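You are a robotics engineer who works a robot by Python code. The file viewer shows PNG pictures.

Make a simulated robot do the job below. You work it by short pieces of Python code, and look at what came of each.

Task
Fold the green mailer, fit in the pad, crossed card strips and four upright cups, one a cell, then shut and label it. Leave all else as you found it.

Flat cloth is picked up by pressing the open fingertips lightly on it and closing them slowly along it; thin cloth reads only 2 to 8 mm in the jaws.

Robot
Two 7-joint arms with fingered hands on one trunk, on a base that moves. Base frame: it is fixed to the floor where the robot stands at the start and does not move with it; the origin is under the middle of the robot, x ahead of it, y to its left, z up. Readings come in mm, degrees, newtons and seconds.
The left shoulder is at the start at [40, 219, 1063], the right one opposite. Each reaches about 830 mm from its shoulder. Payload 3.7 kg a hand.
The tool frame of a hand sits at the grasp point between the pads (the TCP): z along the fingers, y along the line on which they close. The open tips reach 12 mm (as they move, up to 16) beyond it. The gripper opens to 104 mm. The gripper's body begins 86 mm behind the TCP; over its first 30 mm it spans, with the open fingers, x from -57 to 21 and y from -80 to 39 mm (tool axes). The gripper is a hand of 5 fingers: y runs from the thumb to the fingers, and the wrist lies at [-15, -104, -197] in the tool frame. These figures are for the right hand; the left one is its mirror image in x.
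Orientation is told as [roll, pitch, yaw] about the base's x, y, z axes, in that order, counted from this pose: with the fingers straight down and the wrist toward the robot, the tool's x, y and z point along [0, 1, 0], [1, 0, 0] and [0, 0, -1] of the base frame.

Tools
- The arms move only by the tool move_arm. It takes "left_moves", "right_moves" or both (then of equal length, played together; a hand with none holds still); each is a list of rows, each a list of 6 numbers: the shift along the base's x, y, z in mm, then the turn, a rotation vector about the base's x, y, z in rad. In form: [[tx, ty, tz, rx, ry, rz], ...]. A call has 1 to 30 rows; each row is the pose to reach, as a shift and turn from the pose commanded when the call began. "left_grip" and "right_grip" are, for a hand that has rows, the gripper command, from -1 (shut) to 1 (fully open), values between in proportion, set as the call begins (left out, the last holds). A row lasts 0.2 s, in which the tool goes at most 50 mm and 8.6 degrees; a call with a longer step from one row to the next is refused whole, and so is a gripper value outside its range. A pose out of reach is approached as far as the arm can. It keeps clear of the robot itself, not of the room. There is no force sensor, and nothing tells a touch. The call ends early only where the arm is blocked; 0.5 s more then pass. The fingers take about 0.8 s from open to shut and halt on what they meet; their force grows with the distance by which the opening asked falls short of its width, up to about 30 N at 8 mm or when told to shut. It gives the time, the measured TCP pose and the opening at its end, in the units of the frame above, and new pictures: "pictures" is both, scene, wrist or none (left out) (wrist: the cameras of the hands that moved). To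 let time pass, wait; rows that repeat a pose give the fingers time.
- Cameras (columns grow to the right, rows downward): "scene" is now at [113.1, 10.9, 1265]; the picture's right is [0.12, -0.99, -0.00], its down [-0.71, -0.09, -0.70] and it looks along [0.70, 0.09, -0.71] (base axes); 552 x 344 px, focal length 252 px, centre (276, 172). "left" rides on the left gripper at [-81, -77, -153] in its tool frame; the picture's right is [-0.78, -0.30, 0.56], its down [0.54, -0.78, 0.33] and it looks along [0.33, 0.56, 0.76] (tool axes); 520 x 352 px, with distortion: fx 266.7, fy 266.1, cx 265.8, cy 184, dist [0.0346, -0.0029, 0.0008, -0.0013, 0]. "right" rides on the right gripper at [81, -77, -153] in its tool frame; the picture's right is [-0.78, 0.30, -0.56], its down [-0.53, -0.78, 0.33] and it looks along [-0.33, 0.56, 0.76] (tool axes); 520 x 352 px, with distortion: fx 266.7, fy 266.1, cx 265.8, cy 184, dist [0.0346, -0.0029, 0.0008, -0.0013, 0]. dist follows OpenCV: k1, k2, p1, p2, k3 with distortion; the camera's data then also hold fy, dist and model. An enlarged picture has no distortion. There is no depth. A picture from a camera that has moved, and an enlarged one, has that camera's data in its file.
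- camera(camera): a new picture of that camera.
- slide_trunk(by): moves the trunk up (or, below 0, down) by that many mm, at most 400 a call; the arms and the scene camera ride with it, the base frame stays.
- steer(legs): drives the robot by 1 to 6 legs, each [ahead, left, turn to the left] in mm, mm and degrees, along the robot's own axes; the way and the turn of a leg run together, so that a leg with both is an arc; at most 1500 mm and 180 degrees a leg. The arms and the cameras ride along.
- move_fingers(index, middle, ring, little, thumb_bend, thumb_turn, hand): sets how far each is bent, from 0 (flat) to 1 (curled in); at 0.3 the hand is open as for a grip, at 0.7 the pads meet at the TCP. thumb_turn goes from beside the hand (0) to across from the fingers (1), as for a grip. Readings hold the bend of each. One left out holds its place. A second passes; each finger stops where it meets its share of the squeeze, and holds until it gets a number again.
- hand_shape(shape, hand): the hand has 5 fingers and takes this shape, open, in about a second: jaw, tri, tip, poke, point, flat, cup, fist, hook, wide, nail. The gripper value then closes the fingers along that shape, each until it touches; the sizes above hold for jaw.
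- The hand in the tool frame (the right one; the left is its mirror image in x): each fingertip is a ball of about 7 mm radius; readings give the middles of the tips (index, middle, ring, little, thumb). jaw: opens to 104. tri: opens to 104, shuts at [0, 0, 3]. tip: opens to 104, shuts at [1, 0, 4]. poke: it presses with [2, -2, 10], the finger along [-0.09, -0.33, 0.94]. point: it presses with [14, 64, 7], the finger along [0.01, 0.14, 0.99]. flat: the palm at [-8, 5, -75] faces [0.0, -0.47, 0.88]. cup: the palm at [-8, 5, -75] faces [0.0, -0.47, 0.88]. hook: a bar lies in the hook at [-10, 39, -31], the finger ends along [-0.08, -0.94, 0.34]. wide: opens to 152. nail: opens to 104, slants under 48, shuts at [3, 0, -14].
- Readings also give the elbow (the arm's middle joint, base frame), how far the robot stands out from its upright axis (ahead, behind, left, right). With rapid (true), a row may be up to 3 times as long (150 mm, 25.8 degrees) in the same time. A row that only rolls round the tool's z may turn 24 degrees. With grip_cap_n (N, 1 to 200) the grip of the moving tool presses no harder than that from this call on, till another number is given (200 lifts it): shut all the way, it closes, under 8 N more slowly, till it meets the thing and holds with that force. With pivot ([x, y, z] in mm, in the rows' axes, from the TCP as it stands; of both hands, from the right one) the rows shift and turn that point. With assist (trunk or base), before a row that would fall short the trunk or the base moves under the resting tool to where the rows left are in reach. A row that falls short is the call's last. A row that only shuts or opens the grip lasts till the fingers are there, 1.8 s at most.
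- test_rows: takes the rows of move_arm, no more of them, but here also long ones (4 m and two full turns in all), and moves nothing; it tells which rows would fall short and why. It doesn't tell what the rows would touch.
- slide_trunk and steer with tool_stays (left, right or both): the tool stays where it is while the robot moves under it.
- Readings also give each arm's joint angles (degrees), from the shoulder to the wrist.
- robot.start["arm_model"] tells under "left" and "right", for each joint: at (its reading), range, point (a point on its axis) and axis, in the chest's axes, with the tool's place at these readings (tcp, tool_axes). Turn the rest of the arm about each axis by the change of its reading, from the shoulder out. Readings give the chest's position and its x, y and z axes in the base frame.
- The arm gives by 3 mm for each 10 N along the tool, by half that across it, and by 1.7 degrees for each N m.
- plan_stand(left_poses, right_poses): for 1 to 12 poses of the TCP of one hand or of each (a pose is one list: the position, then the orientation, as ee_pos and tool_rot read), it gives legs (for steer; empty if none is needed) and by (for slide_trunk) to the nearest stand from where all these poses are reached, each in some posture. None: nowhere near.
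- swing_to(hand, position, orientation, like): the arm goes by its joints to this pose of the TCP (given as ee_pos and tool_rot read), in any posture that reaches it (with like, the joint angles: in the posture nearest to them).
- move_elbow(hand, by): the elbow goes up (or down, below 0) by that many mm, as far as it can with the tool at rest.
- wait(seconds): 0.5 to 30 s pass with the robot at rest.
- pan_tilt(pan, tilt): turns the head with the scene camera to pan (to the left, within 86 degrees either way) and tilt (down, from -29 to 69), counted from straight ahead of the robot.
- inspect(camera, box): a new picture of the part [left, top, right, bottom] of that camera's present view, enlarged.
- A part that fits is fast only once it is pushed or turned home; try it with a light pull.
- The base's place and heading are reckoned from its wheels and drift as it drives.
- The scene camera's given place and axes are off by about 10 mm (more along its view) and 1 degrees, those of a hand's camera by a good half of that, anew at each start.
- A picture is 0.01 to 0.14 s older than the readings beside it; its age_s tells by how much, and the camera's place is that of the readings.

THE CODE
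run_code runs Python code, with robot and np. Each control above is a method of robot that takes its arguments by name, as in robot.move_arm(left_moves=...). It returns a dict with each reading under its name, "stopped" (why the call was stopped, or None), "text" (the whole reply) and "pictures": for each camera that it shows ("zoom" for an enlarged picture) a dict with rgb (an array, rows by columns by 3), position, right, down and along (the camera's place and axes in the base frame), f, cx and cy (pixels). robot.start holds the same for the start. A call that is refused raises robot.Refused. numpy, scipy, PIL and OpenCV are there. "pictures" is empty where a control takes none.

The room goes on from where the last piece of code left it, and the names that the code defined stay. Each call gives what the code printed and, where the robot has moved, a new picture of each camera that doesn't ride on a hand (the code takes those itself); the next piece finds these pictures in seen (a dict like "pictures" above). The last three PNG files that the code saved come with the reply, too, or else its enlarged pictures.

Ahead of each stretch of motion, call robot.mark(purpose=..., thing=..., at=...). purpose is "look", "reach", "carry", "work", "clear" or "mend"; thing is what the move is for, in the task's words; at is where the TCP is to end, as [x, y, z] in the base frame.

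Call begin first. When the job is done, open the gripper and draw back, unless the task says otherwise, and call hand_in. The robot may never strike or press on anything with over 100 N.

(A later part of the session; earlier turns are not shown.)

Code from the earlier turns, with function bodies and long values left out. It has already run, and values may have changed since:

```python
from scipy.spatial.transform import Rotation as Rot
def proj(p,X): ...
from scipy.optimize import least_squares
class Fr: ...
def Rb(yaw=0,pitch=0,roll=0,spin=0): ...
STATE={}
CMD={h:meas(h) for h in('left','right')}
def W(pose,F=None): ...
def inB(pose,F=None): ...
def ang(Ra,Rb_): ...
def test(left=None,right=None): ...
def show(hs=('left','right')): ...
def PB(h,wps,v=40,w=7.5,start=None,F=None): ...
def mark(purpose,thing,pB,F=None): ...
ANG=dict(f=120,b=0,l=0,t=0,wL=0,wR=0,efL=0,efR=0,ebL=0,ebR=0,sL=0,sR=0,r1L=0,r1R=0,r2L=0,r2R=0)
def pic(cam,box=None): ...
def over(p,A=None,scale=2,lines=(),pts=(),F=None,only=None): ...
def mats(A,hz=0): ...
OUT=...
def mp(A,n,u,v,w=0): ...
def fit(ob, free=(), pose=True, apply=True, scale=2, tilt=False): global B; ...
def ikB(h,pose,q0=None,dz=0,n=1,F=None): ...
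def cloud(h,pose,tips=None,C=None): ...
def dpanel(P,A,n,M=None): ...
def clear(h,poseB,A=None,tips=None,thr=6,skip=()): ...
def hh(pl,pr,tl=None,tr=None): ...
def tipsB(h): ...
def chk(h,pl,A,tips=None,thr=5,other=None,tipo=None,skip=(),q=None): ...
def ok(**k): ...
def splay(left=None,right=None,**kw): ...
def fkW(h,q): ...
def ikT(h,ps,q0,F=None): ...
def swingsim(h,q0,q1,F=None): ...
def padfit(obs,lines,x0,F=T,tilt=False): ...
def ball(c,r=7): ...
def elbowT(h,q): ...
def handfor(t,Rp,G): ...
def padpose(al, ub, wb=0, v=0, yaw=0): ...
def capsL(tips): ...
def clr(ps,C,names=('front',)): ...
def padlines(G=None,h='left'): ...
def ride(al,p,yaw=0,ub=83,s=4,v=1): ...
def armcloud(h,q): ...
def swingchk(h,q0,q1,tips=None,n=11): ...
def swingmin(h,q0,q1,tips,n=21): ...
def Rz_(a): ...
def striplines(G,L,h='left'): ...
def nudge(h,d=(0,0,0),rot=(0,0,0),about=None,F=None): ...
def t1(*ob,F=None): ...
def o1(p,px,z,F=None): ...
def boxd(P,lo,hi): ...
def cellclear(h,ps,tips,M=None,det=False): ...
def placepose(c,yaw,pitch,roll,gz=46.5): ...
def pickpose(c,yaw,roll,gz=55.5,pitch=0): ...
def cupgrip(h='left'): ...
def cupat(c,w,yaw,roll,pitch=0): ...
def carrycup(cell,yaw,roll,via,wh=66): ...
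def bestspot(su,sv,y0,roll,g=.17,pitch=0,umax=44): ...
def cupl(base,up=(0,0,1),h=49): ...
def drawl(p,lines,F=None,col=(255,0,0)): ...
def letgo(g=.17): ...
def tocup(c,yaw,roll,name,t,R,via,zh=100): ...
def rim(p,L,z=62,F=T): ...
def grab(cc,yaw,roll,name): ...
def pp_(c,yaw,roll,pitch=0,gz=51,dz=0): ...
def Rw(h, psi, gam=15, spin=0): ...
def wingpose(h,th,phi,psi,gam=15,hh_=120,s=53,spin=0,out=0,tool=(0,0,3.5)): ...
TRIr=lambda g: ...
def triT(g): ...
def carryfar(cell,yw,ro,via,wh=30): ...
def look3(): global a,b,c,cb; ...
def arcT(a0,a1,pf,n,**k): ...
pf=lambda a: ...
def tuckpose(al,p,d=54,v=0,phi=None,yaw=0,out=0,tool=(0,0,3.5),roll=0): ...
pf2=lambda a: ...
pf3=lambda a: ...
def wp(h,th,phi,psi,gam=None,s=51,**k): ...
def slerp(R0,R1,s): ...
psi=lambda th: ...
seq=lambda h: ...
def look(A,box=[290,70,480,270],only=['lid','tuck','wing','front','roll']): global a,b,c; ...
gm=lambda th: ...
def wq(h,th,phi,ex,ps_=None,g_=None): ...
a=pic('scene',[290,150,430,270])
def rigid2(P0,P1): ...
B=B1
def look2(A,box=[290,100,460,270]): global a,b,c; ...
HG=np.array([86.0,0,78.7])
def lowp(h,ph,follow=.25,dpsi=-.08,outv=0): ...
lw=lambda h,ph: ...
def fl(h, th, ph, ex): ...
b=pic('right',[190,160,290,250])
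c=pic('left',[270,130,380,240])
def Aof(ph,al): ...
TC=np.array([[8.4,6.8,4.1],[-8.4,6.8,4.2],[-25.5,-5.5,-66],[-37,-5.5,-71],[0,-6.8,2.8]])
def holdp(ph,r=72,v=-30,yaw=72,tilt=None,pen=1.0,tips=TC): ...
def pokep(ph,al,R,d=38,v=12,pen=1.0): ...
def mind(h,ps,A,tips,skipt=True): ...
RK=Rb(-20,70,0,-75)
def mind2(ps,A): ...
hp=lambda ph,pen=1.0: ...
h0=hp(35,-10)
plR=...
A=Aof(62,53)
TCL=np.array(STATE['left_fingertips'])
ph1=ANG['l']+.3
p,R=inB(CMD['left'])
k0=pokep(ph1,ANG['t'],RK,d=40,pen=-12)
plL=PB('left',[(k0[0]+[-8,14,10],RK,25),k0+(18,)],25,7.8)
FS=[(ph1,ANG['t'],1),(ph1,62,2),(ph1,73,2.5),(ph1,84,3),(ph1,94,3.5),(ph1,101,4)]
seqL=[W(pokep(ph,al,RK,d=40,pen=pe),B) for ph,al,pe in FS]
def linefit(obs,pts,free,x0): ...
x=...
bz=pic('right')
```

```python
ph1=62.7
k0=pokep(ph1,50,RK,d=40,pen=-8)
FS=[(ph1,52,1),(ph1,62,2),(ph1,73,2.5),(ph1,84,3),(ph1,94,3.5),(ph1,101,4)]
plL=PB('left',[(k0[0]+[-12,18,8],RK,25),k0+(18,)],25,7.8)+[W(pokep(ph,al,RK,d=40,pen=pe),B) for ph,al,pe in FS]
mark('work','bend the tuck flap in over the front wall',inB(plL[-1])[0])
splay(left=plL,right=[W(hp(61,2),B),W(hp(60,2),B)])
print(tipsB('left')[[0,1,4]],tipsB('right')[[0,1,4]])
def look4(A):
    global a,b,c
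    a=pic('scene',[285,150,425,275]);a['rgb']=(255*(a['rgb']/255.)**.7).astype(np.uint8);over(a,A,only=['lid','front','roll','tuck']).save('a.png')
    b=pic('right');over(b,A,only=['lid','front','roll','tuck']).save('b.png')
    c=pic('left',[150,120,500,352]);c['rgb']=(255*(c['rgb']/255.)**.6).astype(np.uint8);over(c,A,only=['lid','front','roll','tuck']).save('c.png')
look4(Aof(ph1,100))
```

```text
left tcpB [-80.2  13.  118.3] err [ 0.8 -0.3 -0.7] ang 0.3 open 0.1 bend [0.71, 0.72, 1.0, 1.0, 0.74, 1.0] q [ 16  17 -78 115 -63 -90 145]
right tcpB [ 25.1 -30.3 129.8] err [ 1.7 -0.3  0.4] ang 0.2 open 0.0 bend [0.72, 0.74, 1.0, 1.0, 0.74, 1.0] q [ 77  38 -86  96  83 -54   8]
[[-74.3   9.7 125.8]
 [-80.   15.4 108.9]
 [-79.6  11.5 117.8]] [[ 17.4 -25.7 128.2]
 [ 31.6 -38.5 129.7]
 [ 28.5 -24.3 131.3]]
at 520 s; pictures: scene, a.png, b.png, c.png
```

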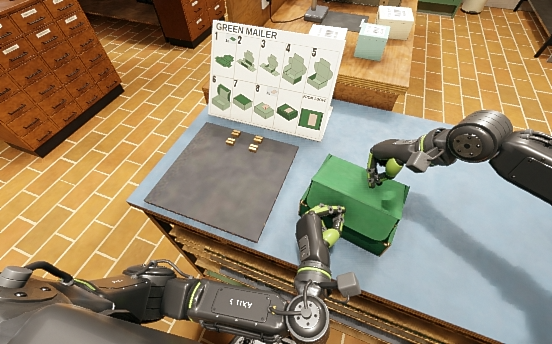

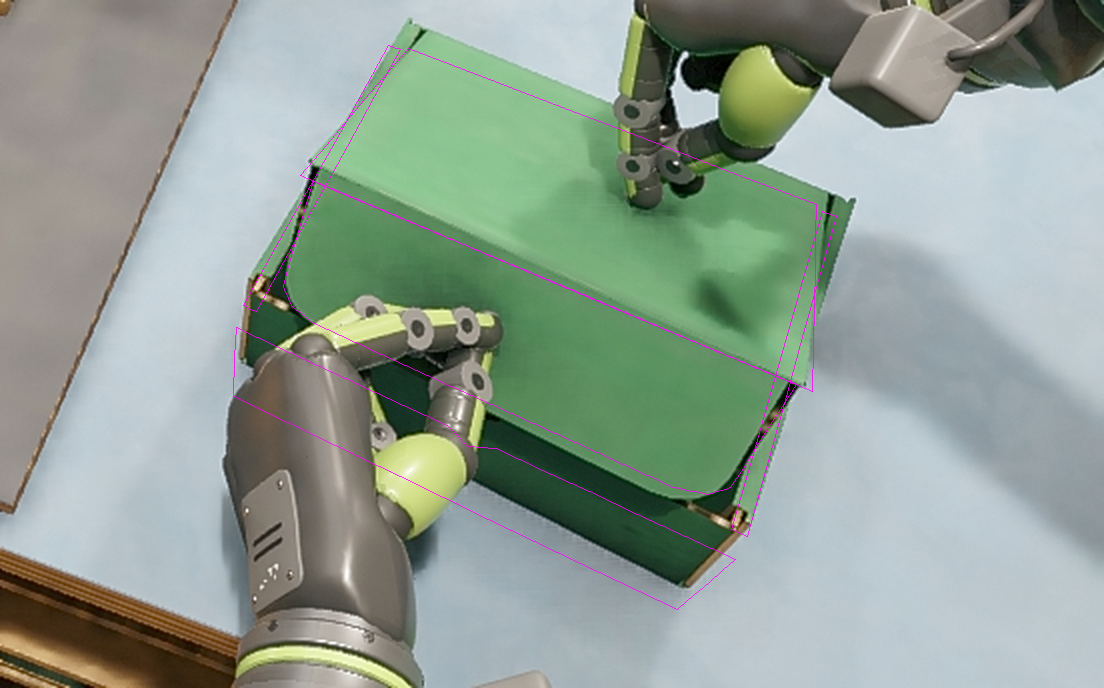

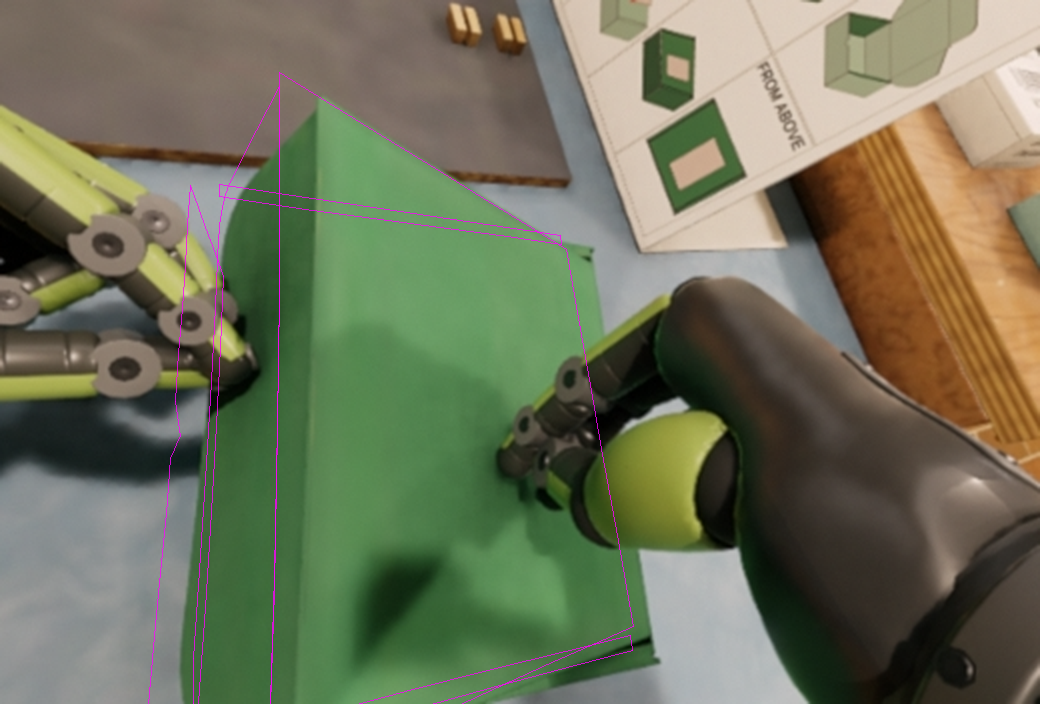

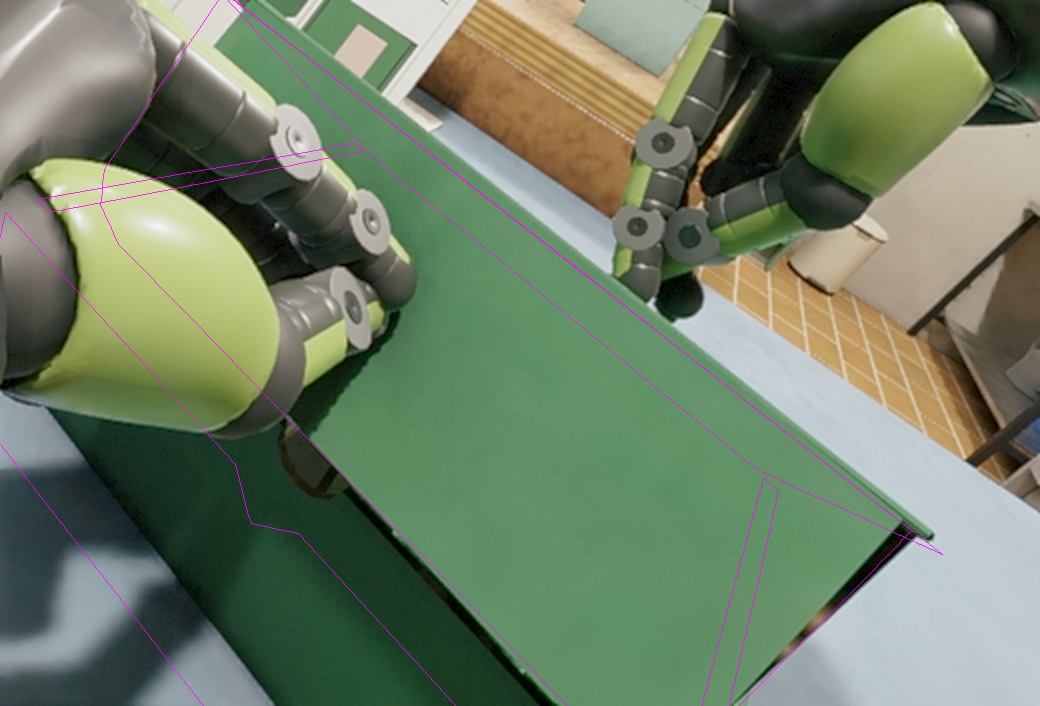

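```python
print(OUT['front'],OUT['sideR'])
ANG.update(Aof(63,90))
fit([(a,'lid',(330.5,97.5,-1.5),(311,162)),(a,'lid',(330.5,-97.5,-1.5),(802,385)),(a,'base',(-87.5,-107.5,-2),(684,587)),(a,'base',(-87.5,107.5,-2),(242,362)),(a,'base',(87,-108,79),(854,201)),(a,'base',(87,108,79),(409,19)),(b,'base',(87,-108,79),(659,662)),(b,'base',(87,108,79),(594,247)),(b,'lid',(330.5,97.5,-1.5),(319,97))],free=('l',))
x=linefit([(c,'tuck',(400,10,-2.5),(400,-40,-2.5),[(350,488),(550,700)]),(a,'tuck',(400,0,-2.5),(400,-60,-2.5),[(500,415),(650,490)]),(b,'tuck',(400,0,-2.5),(400,-60,-2.5),[(207,420),(183,640)])],[],('t',),[90])
ANG['t']=x[0]
print(mp(ANG,'tuck',400,0,-2.5),mp(ANG,'tuck',400,0,0),mp(ANG,'front',-163,0),tipsB('left')[[0,1,4]],tipsB('right')[[0,1,4]])
look4(ANG)
```

```text
[(-86.3, -105), (-86.3, 105), (-164.3, 105), (-164.3, 10.5), (-154, 0), (-164.3, -10.5), (-164.3, -105)] [(-87.5, -106.5), (-87.5, -185.5), (87.5, -185.5), (87.5, -106.5)]
shift [14.  -1.1] turn -2.12 {'l': np.float64(66.1)} res [0.8 0.5 3.3 2.  1.  0.9 2.  1.5 2.2]
{'t': np.float64(91.3)} [ 7.6 10.4 -0.1 -0.5 -4.1 -4.5]
[-94.49   0.    81.57] [-92.18   0.    80.62] [-93.29   0.    76.38] [[-88.6   7.5 125.8]
 [-94.5  13.  108.9]
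 [-93.9   9.1 117.8]] [[  4.3 -24.4 128.2]
 [ 19.  -36.7 129.7]
 [ 15.4 -22.6 131.3]]
at 523 s; pictures: a.png, b.png, c.png
```

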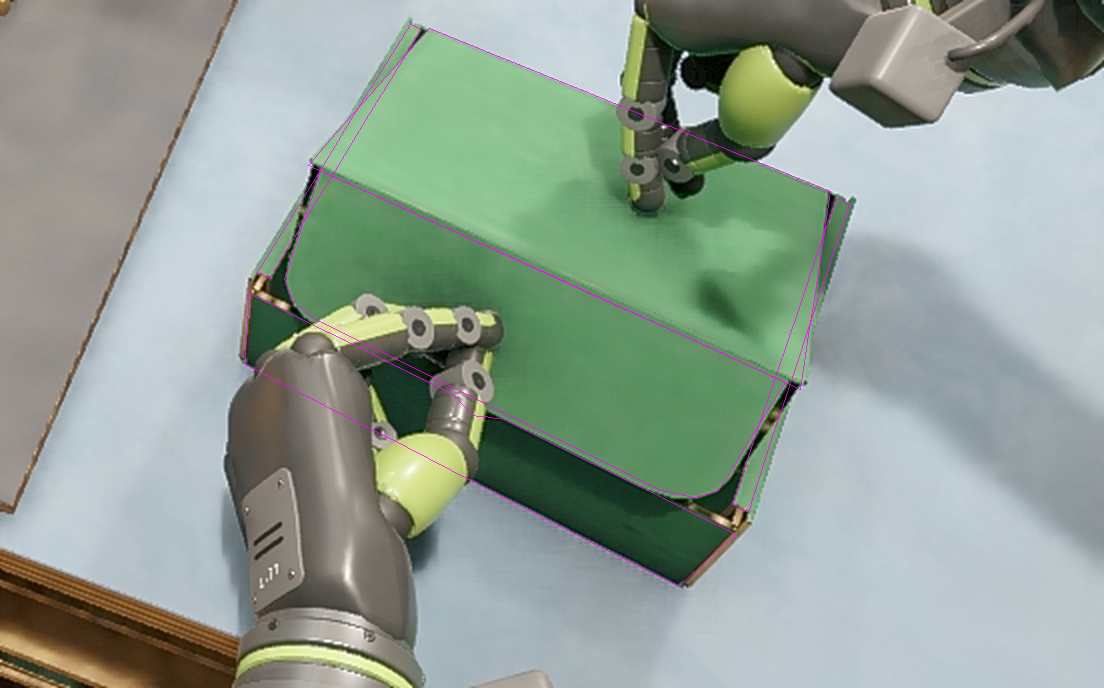

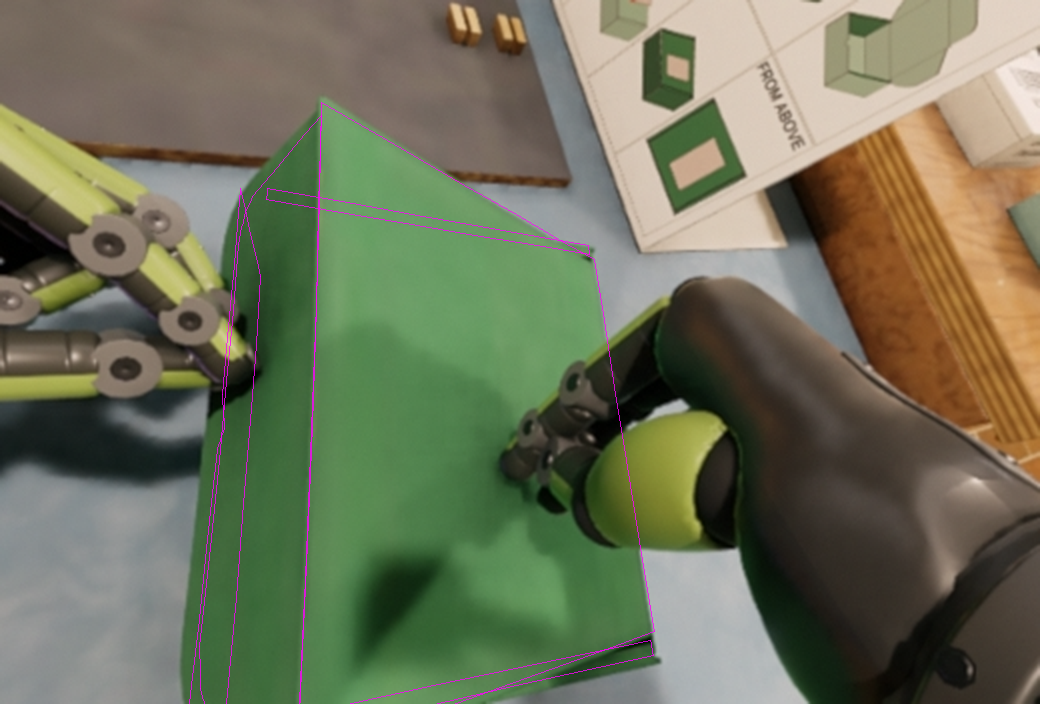

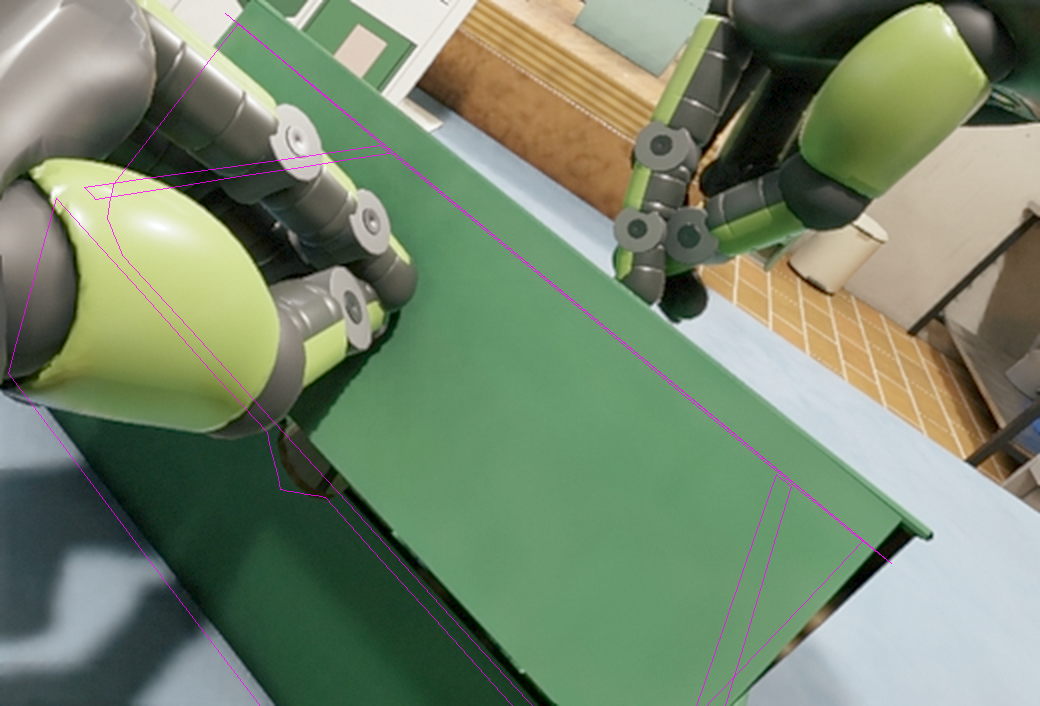

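```python
def cgrip(ph,g,yaw=8,v=-5,wf=60,gap=0,lift=0,tips=None):
    t=TRIr(g) if tips is None else tips;A=Aof(ph,95);M=mats(A)['lid'];n=M[:3,:3]@[0,0,-1];c0=mp(A,'lid',165,0,-2.5)
    def pose(pi):
        R=Rb(yaw,pi,0);f=t[:2]@R.T;k=f[:,0].argmin()
        return np.array([88.8+6.5+gap-f[k,0],v-f[:,1].mean(),wf-f[:,2].mean()]),R
    from scipy.optimize import brentq
    pi=brentq(lambda x:(pose(x)[0]+pose(x)[1]@t[4]-c0)@n-6.5-lift,-70,10)
    return pose(pi),pi
q=np.array(STATE['right_joint angles'])
for yaw in(25,10):
    for ph in(62,66,74,90):
        ps,pi=cgrip(ph,.5,yaw);q,e=ikB('right',ps,q);th_=ps[0]+ps[1]@TRIr(.5)[4]
        print(yaw,ph,round(pi),ps[0].round(),'thumb',th_.round(),q.round(),round(e,1),clear('right',ps,Aof(ph,95),TRIr(.5),8),hh(inB(CMD['left']),ps,TCL,TRIr(.5)))
show()
```

```text
25 62 -37 [ 68. -19.  91.] thumb [ 32. -35. 117.] [ 81.   8. -94.  47.  87. -81.  26.] 0.0 ['back-f0 7', 'back-t0 -1', 'back-t1 7', 'lid-t4 -1'] t0-t4 115
25 66 -34 [ 67. -20.  90.] thumb [ 30. -36. 113.] [ 82.  11. -94.  53.  86. -78.  29.] 0.0 ['back-f0 7', 'back-t0 -1', 'back-t1 7', 'lid-t4 -1'] t0-t4 113
25 74 -28 [ 64. -21.  86.] thumb [ 25. -39. 105.] [ 82.  16. -95.  64.  81. -73.  36.] 0.1 ['back-f0 6', 'back-t0 -1', 'back-t1 7', 'lid-t4 -1'] t0-th 109
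25 90 -17 [ 60. -23.  77.] thumb [ 18. -42.  88.] [ 82.  24. -98.  81.  68. -63.  50.] 0.0 ['back-f0 3', 'back-t0 -1', 'back-t1 7', 'lid-f0 6', 'lid-t0 7', 'lid-t4 -1'] t0-th 102
10 62 -40 [ 65. -11.  93.] thumb [ 27. -17. 120.] [ 82.   7. -95.  45.  90. -82.  39.] 0.1 ['back-t0 -1', 'back-t1 3', 'lid-t4 -1'] t0-t4 104
10 66 -36 [ 63. -11.  91.] thumb [ 24. -17. 116.] [ 82.  10. -95.  52.  88. -79.  44.] 0.0 ['back-t0 -1', 'back-t1 3', 'lid-t4 -1'] t0-t4 102
10 74 -30 [ 60. -12.  87.] thumb [ 18. -18. 107.] [ 83.  15. -97.  63.  82. -74.  52.] 0.1 ['back-f0 7', 'back-t0 -1', 'back-t1 3', 'lid-t4 -1'] t0-t4 97
10 90 -17 [ 55. -12.  77.] thumb [ 10. -20.  88.] [  84.   21. -102.   81.   67.  -66.   69.] 0.0 ['back-f0 3', 'back-t0 -1', 'back-t1 3', 'lid-f0 6', 'lid-t0 7', 'lid-t4 -1'] t0-th 87
left tcpB [-94.6  10.6 118.3] err [ 0.8 -0.2 -0.7] ang 0.3 open 0.1 bend [0.71, 0.72, 1.0, 1.0, 0.74, 1.0] q [ 16  17 -78 115 -63 -90 145]
right tcpB [ 12.2 -28.8 129.8] err [ 1.7 -0.2  0.4] ang 0.2 open 0.0 bend [0.72, 0.74, 1.0, 1.0, 0.74, 1.0] q [ 77  38 -86  96  83 -54   8]
at 523 s; pictures: none, as the robot has not moved
```

```python
e0,pi0=cgrip(66,.5,14,v=0,wf=62,gap=12,lift=3);print(e0[0],pi0)
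p,R=inB(CMD['right'])
plR=PB('right',[(p+[8,0,12],slerp(R,e0[1],.2),14),(np.array([52,-18,138.]),slerp(R,e0[1],.65)),(e0[0]+[2,0,22],e0[1],25),e0+(14,)],35,8)
chk('right',plR,ANG,TRIr(.5),4)
mark('mend','hold the mailer by its back wall and lid',e0[0])
splay(right=plR,rg=.5)
print(tipsB('left')[[0,1,4]],tipsB('right')[[0,1,4]])
look4(ANG)
```

```text
[74.62 -8.68 91.08] -33.60828687022101
10 [75. -9. 91.] 0 ['lid-t4 2']  214
right 11 end q [ 81.  10. -94.  51.  84. -78.  39.]
right tcpB [76.7 -9.  89.9] err [ 2.1 -0.3 -1.2] ang 0.4 open 77.0 bend [0.4, 0.4, 0.95, 0.96, 0.41, 0.99] q [ 82  10 -95  51  86 -78  39]
[[-88.5   7.6 126.1]
 [-94.4  13.1 109.2]
 [-93.8   9.2 118.1]] [[109.8   8.1  61.3]
 [114.1  -8.6  61.1]
 [ 36.9 -19.2 113.7]]
at 526 s; pictures: scene, a.png, b.png, c.png
```

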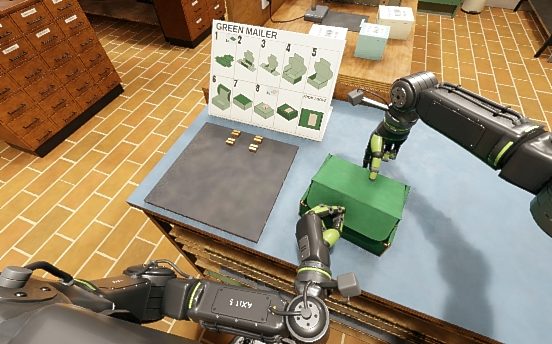

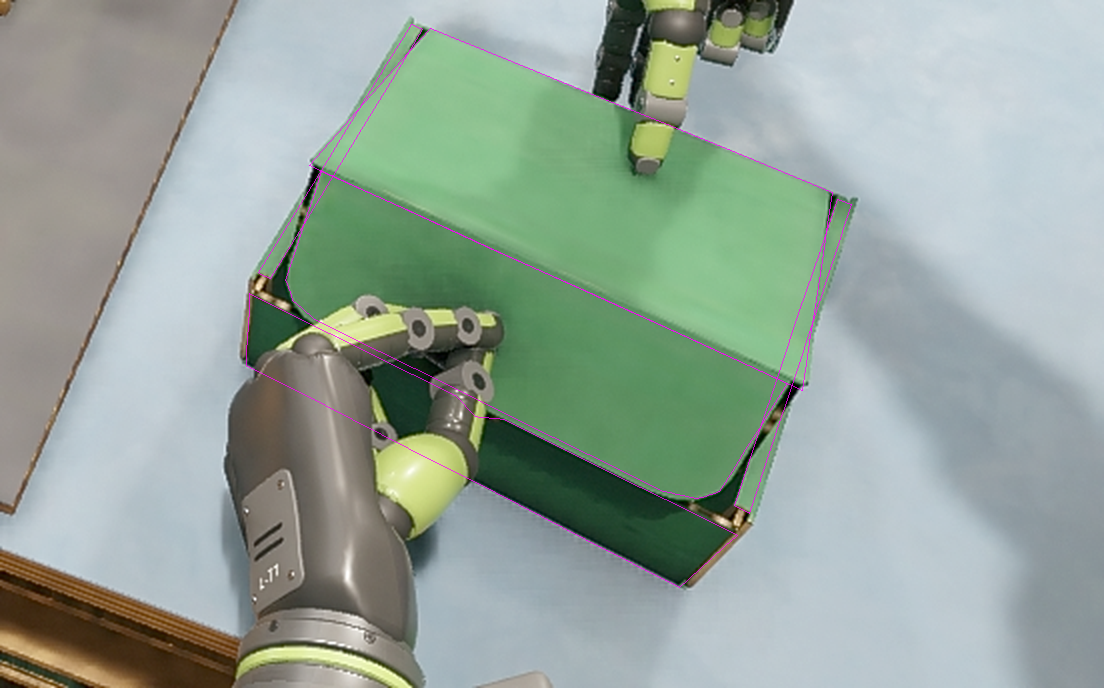

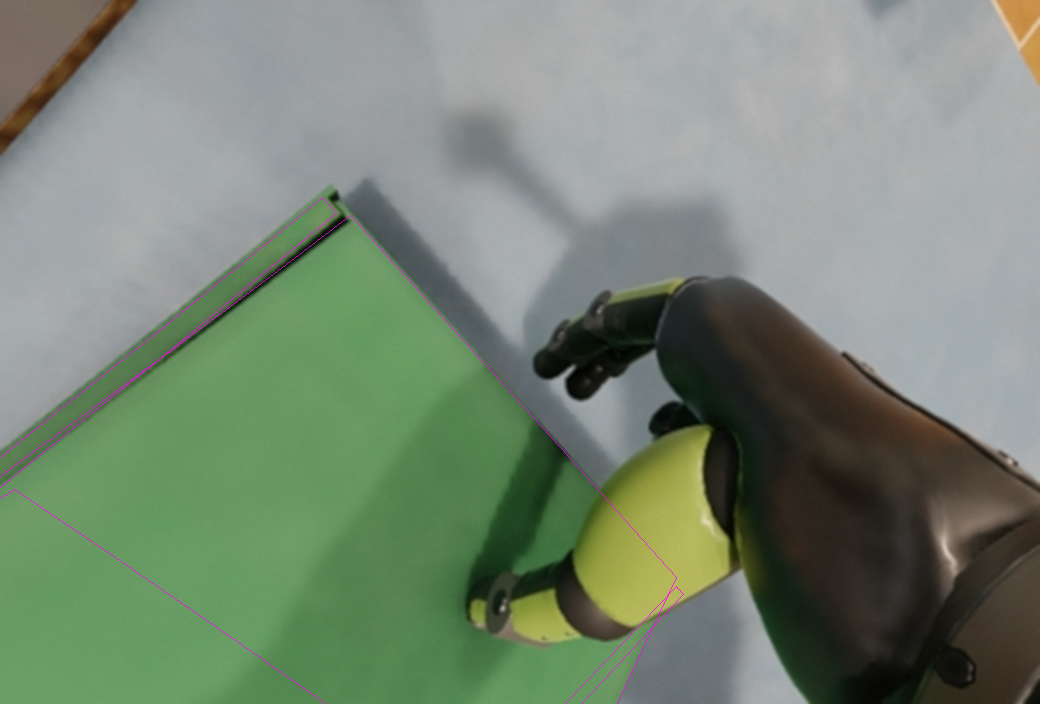

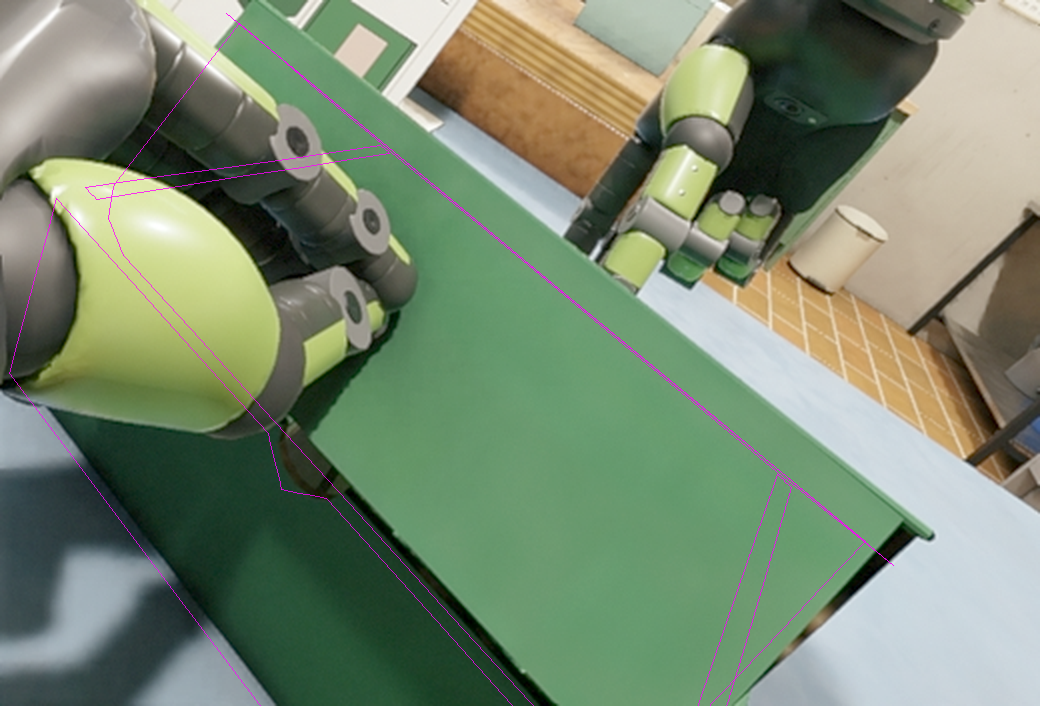

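```python
TR5=np.array(STATE['right_fingertips'])
cg=lambda ph,gap=-2,lift=0: cgrip(ph,.5,14,v=2,wf=62,gap=gap,lift=lift,tips=TR5)[0]
mark('work','push the tuck flap in past the front wall',inB(CMD['left'])[0]+[10,0,2])
n0=nudge('left',(0,0,0))
splay(right=[W(cg(65.5,g_,2.5),B) for g_ in(4,-1,-2,-2,-2)],left=[W(nudge('left',d),B) for d in((0,0,0),(0,0,1),(3,0,2),(7,0,2),(10,0,1.5))])
print(tipsB('left')[[0,1,4]],tipsB('right')[[0,1,4]])
look4(Aof(65.5,101))
```

```text
left tcpB [-85.6  10.3 120.8] err [-0.2 -0.6  0.3] ang 0.2 open 0.1 bend [0.71, 0.72, 1.0, 1.0, 0.74, 1.0] q [ 16  16 -77 114 -63 -89 145]
right tcpB [64.5 -4.  93.4] err [2.5 2.  0.3] ang 0.3 open 77.0 bend [0.39, 0.4, 0.95, 0.96, 0.41, 0.99] q [ 82   8 -94  48  88 -81  38]
[[-79.6   7.2 128.3]
 [-85.5  12.7 111.4]
 [-84.4   9.9 120.7]] [[ 96.8  11.8  61.8]
 [ 99.9  -4.5  62.2]
 [ 26.3 -13.2 119.9]]
at 528 s; pictures: scene, a.png, b.png, c.png
```

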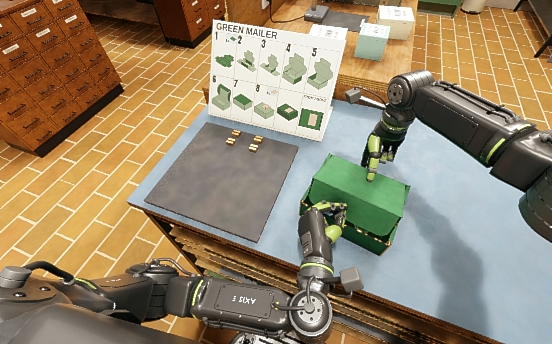

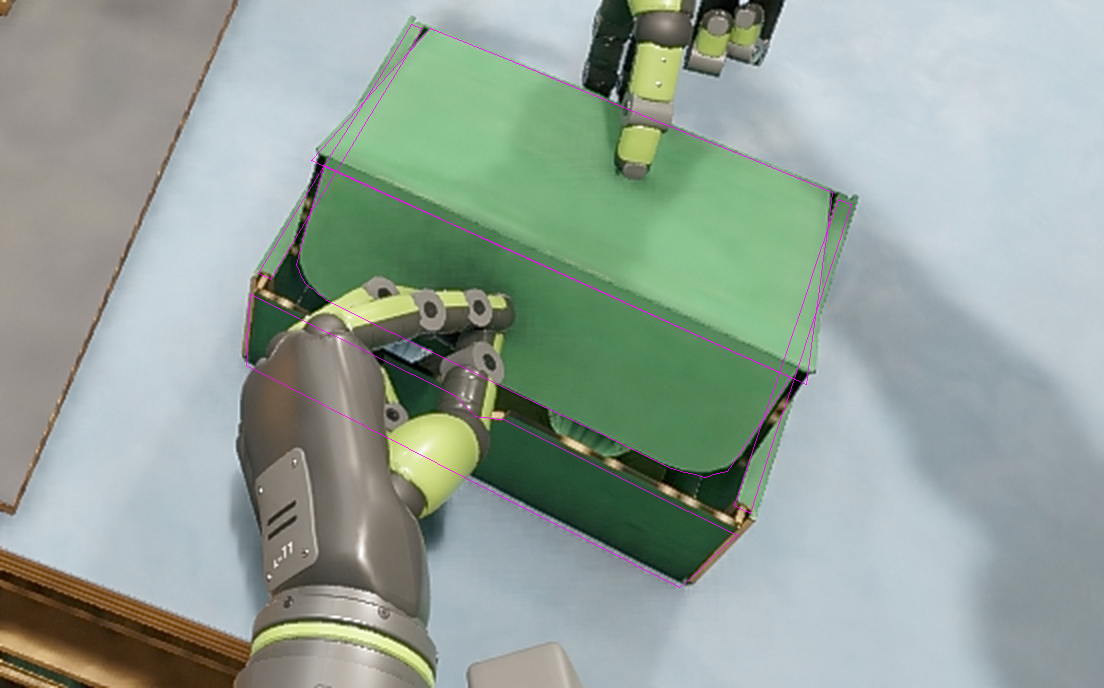

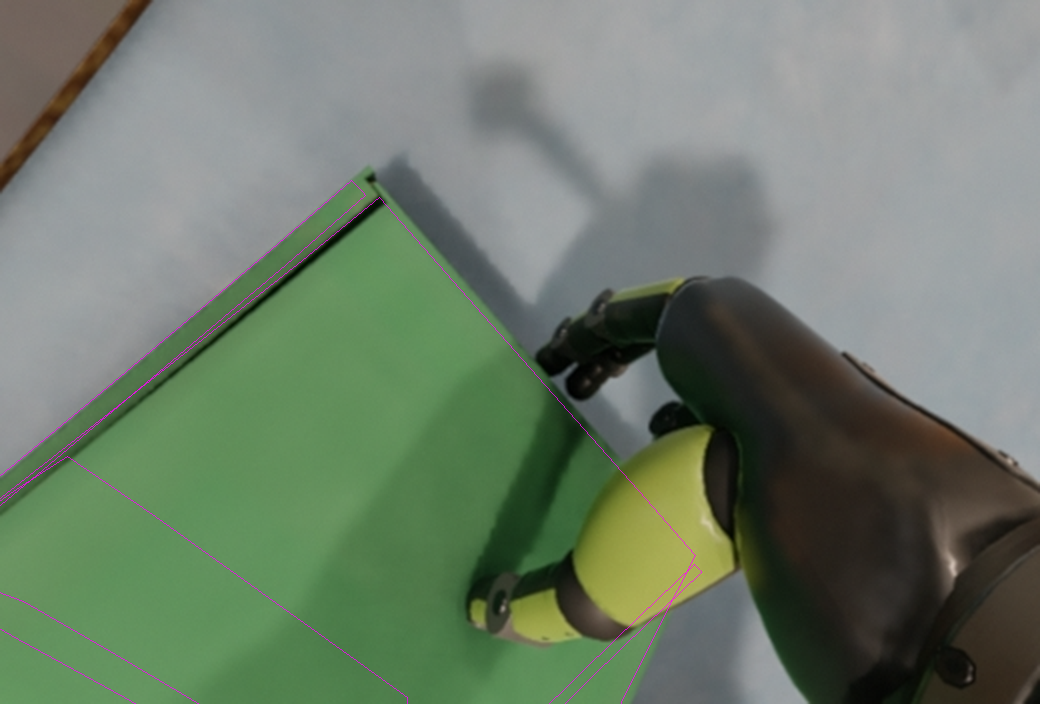

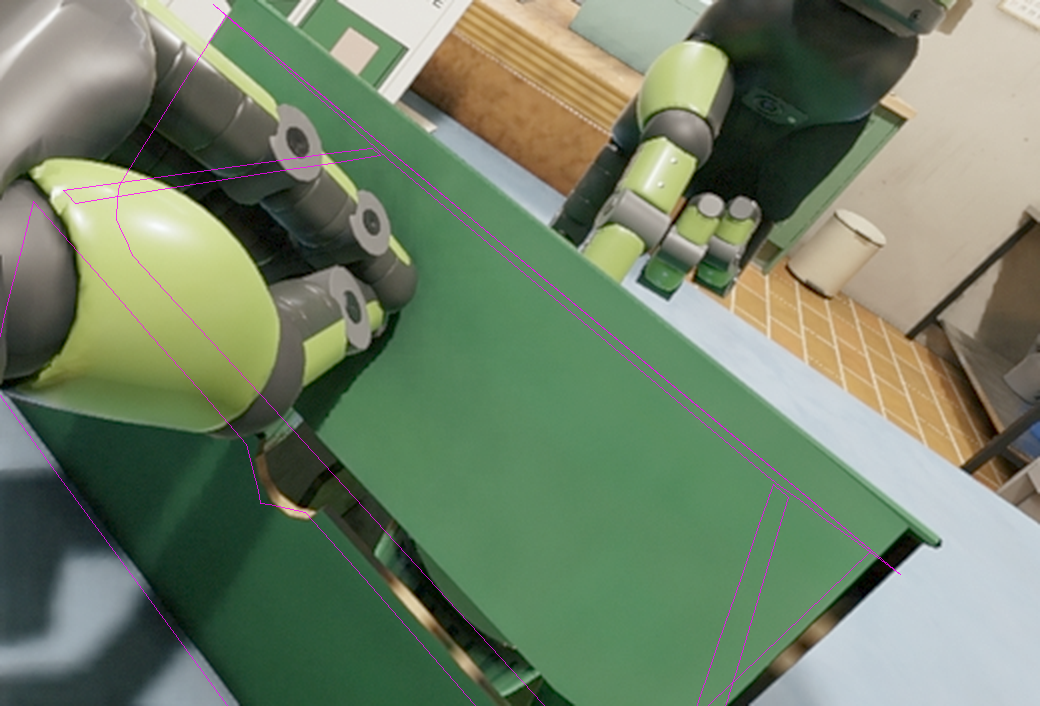

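```python
p0,R0=inB(CMD['left']);HG2=HG+[1.5,0,0]
def lrot(dph): 
    Ry=Rot.from_euler('y',-dph,degrees=True).as_matrix();return W((HG2+Ry@(p0-HG2),R0),B)
mark('work','lower the lid, tuck flap inside the front wall',inB(lrot(7.5))[0])
splay(right=[W(cg(64.2+d_,-1.5,0),B) for d_ in(2,4.5,7,8)],left=[lrot(d_) for d_ in(1.5,4,6.5,7.5)])
print(tipsB('left')[[0,1,4]],tipsB('right')[[0,1,4]])
look4(Aof(72,101))
```

```text
left tcpB [-90.   11.6  98.2] err [-0.6  0.7  0.6] ang 0.3 open 0.1 bend [0.71, 0.72, 1.0, 1.0, 0.74, 1.0] q [ 16  17 -79 111 -64 -88 149]
right tcpB [61.  -5.7 88.9] err [1.9 1.1 0.3] ang 0.3 open 81.9 bend [0.4, 0.4, 0.95, 0.96, 0.38, 0.99] q [ 82  14 -95  62  82 -75  47]
[[-84.    8.4 105.7]
 [-89.9  13.9  88.8]
 [-90.1  11.2  98.5]] [[ 94.1  11.4  62.9]
 [100.   -5.3  62.3]
 [ 19.6 -16.5 109.3]]
at 529 s; pictures: scene, a.png, b.png, c.png
```

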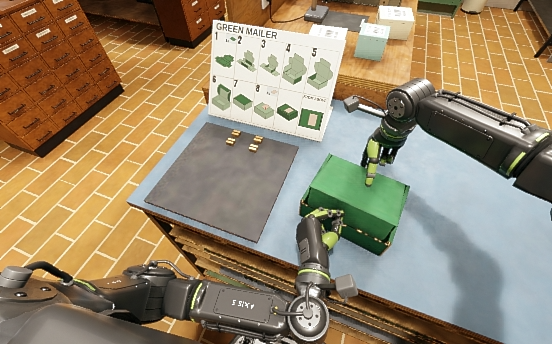

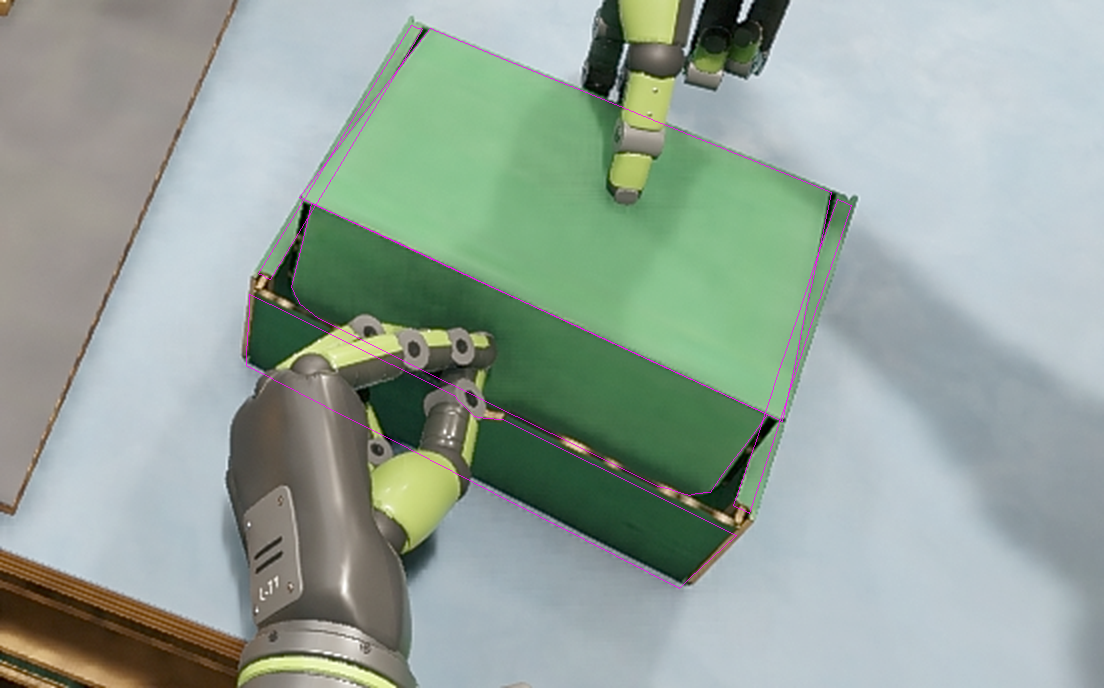

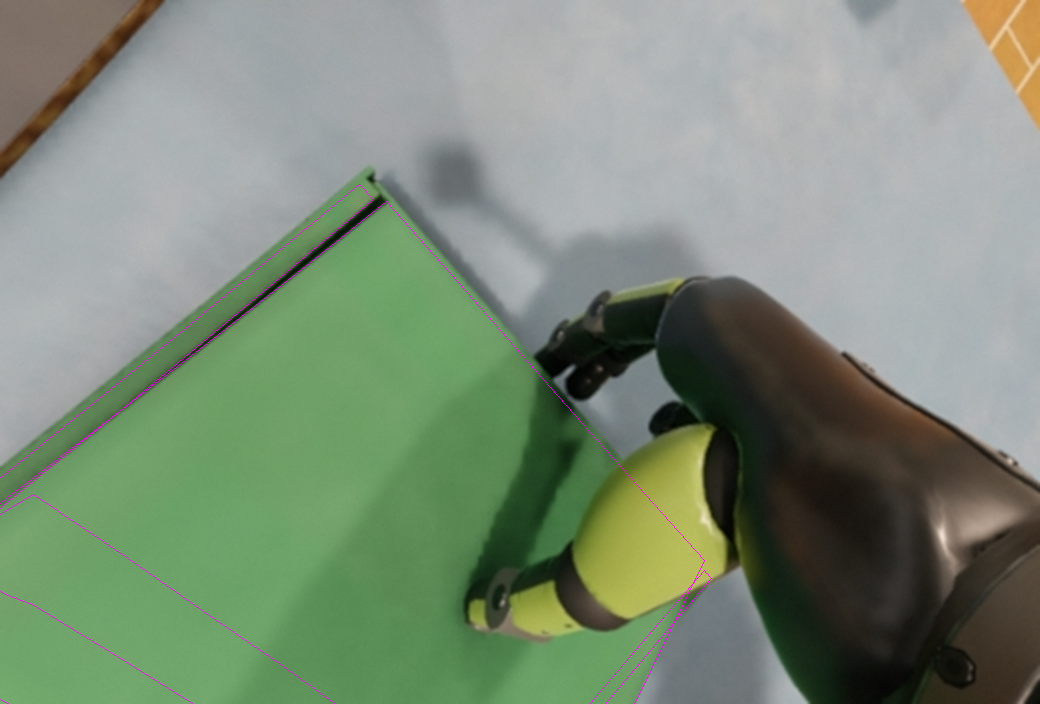

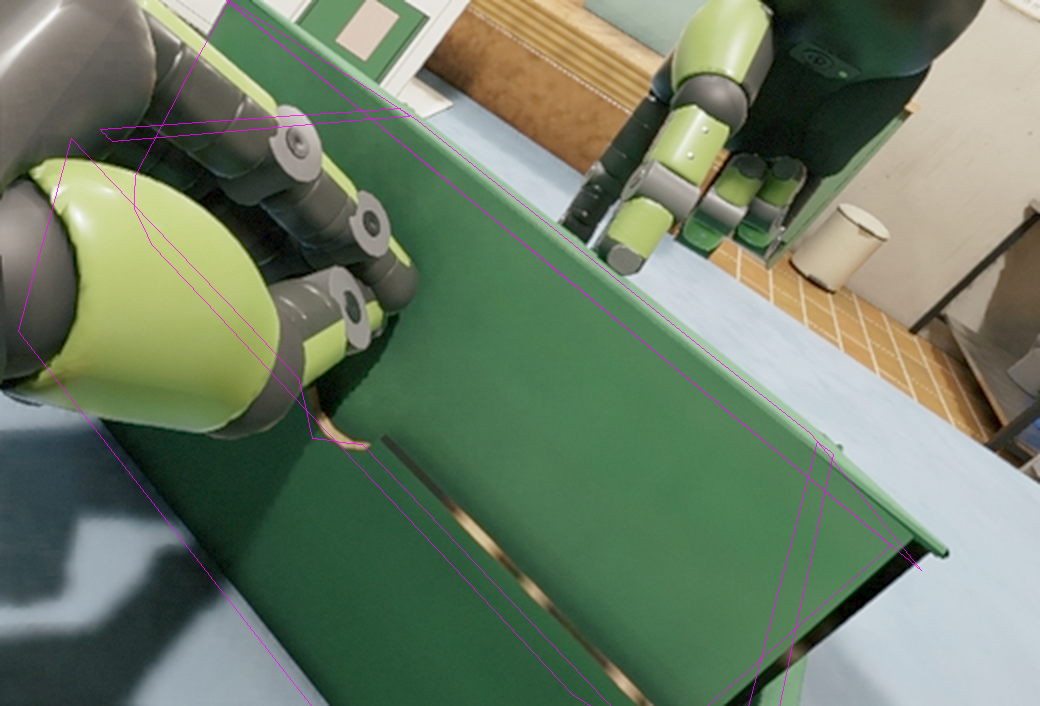

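```python
B=Fr(B(np.array([1.5,0,0])),B.th);ANG.update(Aof(72,98))
def lidp(ph,R,r=150,v=5,pen=1.0):
    A=Aof(ph,92);n=mats(A)['lid'][:3,:3]@[0,0,-1];t=TCL[[0,1,4]]@R.T;k=np.argmin(t@n)
    c0=mp(A,'lid',165+r,v,-2.5);p=c0-R@np.array([0,0,4.]);p=p+n*(7-pen-(p+t[k]-c0)@n)
    return p,R
ql0=np.array(STATE['left_joint angles'])
for yaw,pi,sp in((-20,50,-75),(-30,45,-65),(-40,40,-55),(-45,30,-45),(-35,50,-55),(-55,35,-40)):
    R=Rb(yaw,pi,0,sp);q,e=ikB('left',(np.array([-98,12,135.]),slerp(RK,R,.6)),ql0);q1,e1=ikB('left',lidp(80,R,pen=-12),q);ps=lidp(90,R);q2,e2=ikB('left',ps,q1)
    P,Rr,N=cloud('left',ps,TCL);m=~np.isin(N,['t0','t1','t4']);d=np.min([dpanel(P,Aof(90,90),n)[0]-Rr for n in('lid','front','rollL')],0)
    print(yaw,pi,sp,round(ang(RK,R)),q.round(),q1.round(),round(e+e1+e2,1),N[m][d[m].argmin()],d[m].min().round(1),hh(ps,cg(90),TCL,TR5))
```

```text
-20 50 -75 20 [ 18.  15. -74. 123. -51. -95. 128.] [ 23.  10. -69. 118. -40. -97. 119.] 0.1 f1 8.9 t0-th 53
-30 45 -65 30 [ 21.  22. -76. 127. -45. -89. 123.] [ 29.  20. -72. 124. -28. -88. 111.] 0.0 th 9.4 t0-th 54
-40 40 -55 46 [ 26.  28. -78. 129. -40. -81. 119.] [ 39.  30. -76. 126. -16. -74. 104.] 0.0 th 8.3 t0-th 56
-45 30 -45 64 [ 31.  32. -79. 131. -32. -77. 112.] [ 49.  33. -80. 126.   0. -68.  91.] 0.0 th 8.0 f0-th 54
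-35 50 -55 36 [ 23.  27. -80. 126. -49. -81. 126.] [ 33.  29. -78. 124. -32. -72. 115.] 0.1 th 6.8 t0-th 56
-55 35 -40 71 [ 34.  39. -84. 130. -36. -64. 118.] [ 59.  41. -91. 123.  -3. -44.  96.] 0.1 th 5.8 f0-th 57
at 529 s; pictures: none, as the robot has not moved
```

```python
RL=Rb(-20,52,0,-75);p,R=inB(CMD['left']);l0=lidp(78,RL,pen=-8)
plL=PB('left',[(p+[-5,0,0],R,4),(p+[-12,0,6],R,8),(np.array([-100,9,126.]),slerp(R,RL,.5),18),(np.array([-82,7,140.]),RL,20),l0+(16,)],25,7.8)
print(l0[0],len(plL));chk('left',plL,Aof(77,92),TCL,4)
plR=[W(cg(x,g_,0),B) for x,g_ in((74,-3),(76,-2),(78,0),(80,1),(82,2))]
mark('work','press the lid shut',lidp(90,RL)[0])
splay(left=plL,right=plR)
print(tipsB('left')[[0,1,4]],tipsB('right')[[0,1,4]])
look4(Aof(80,92))
```

```text
[-58.64   6.08 136.63] 7
0 [-94.  11.  98.] 0 ['front-t1 3', 'tuck-t0 1', 'tuck-t1 3']  184
left 7 end q [ 22.  10. -69. 118. -42. -96. 121.]
left tcpB [-58.2   6.3 134.7] err [ 0.4  0.2 -1.9] ang 0.3 open 0.1 bend [0.71, 0.72, 1.0, 1.0, 0.74, 1.0] q [ 22  10 -68 119 -42 -96 120]
right tcpB [61. -6. 84.] err [1.9 1.7 1.3] ang 0.3 open 79.6 bend [0.4, 0.4, 0.96, 0.97, 0.39, 0.98] q [ 83  18 -97  72  74 -70  56]
[[-50.5   2.2 139.8]
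 [-60.8   9.7 125.9]
 [-58.3   5.9 135. ]] [[ 99.1  11.4  61.9]
 [103.3  -4.8  63. ]
 [ 15.9 -15.4  99.3]]
at 531 s; pictures: scene, a.png, b.png, c.png
```

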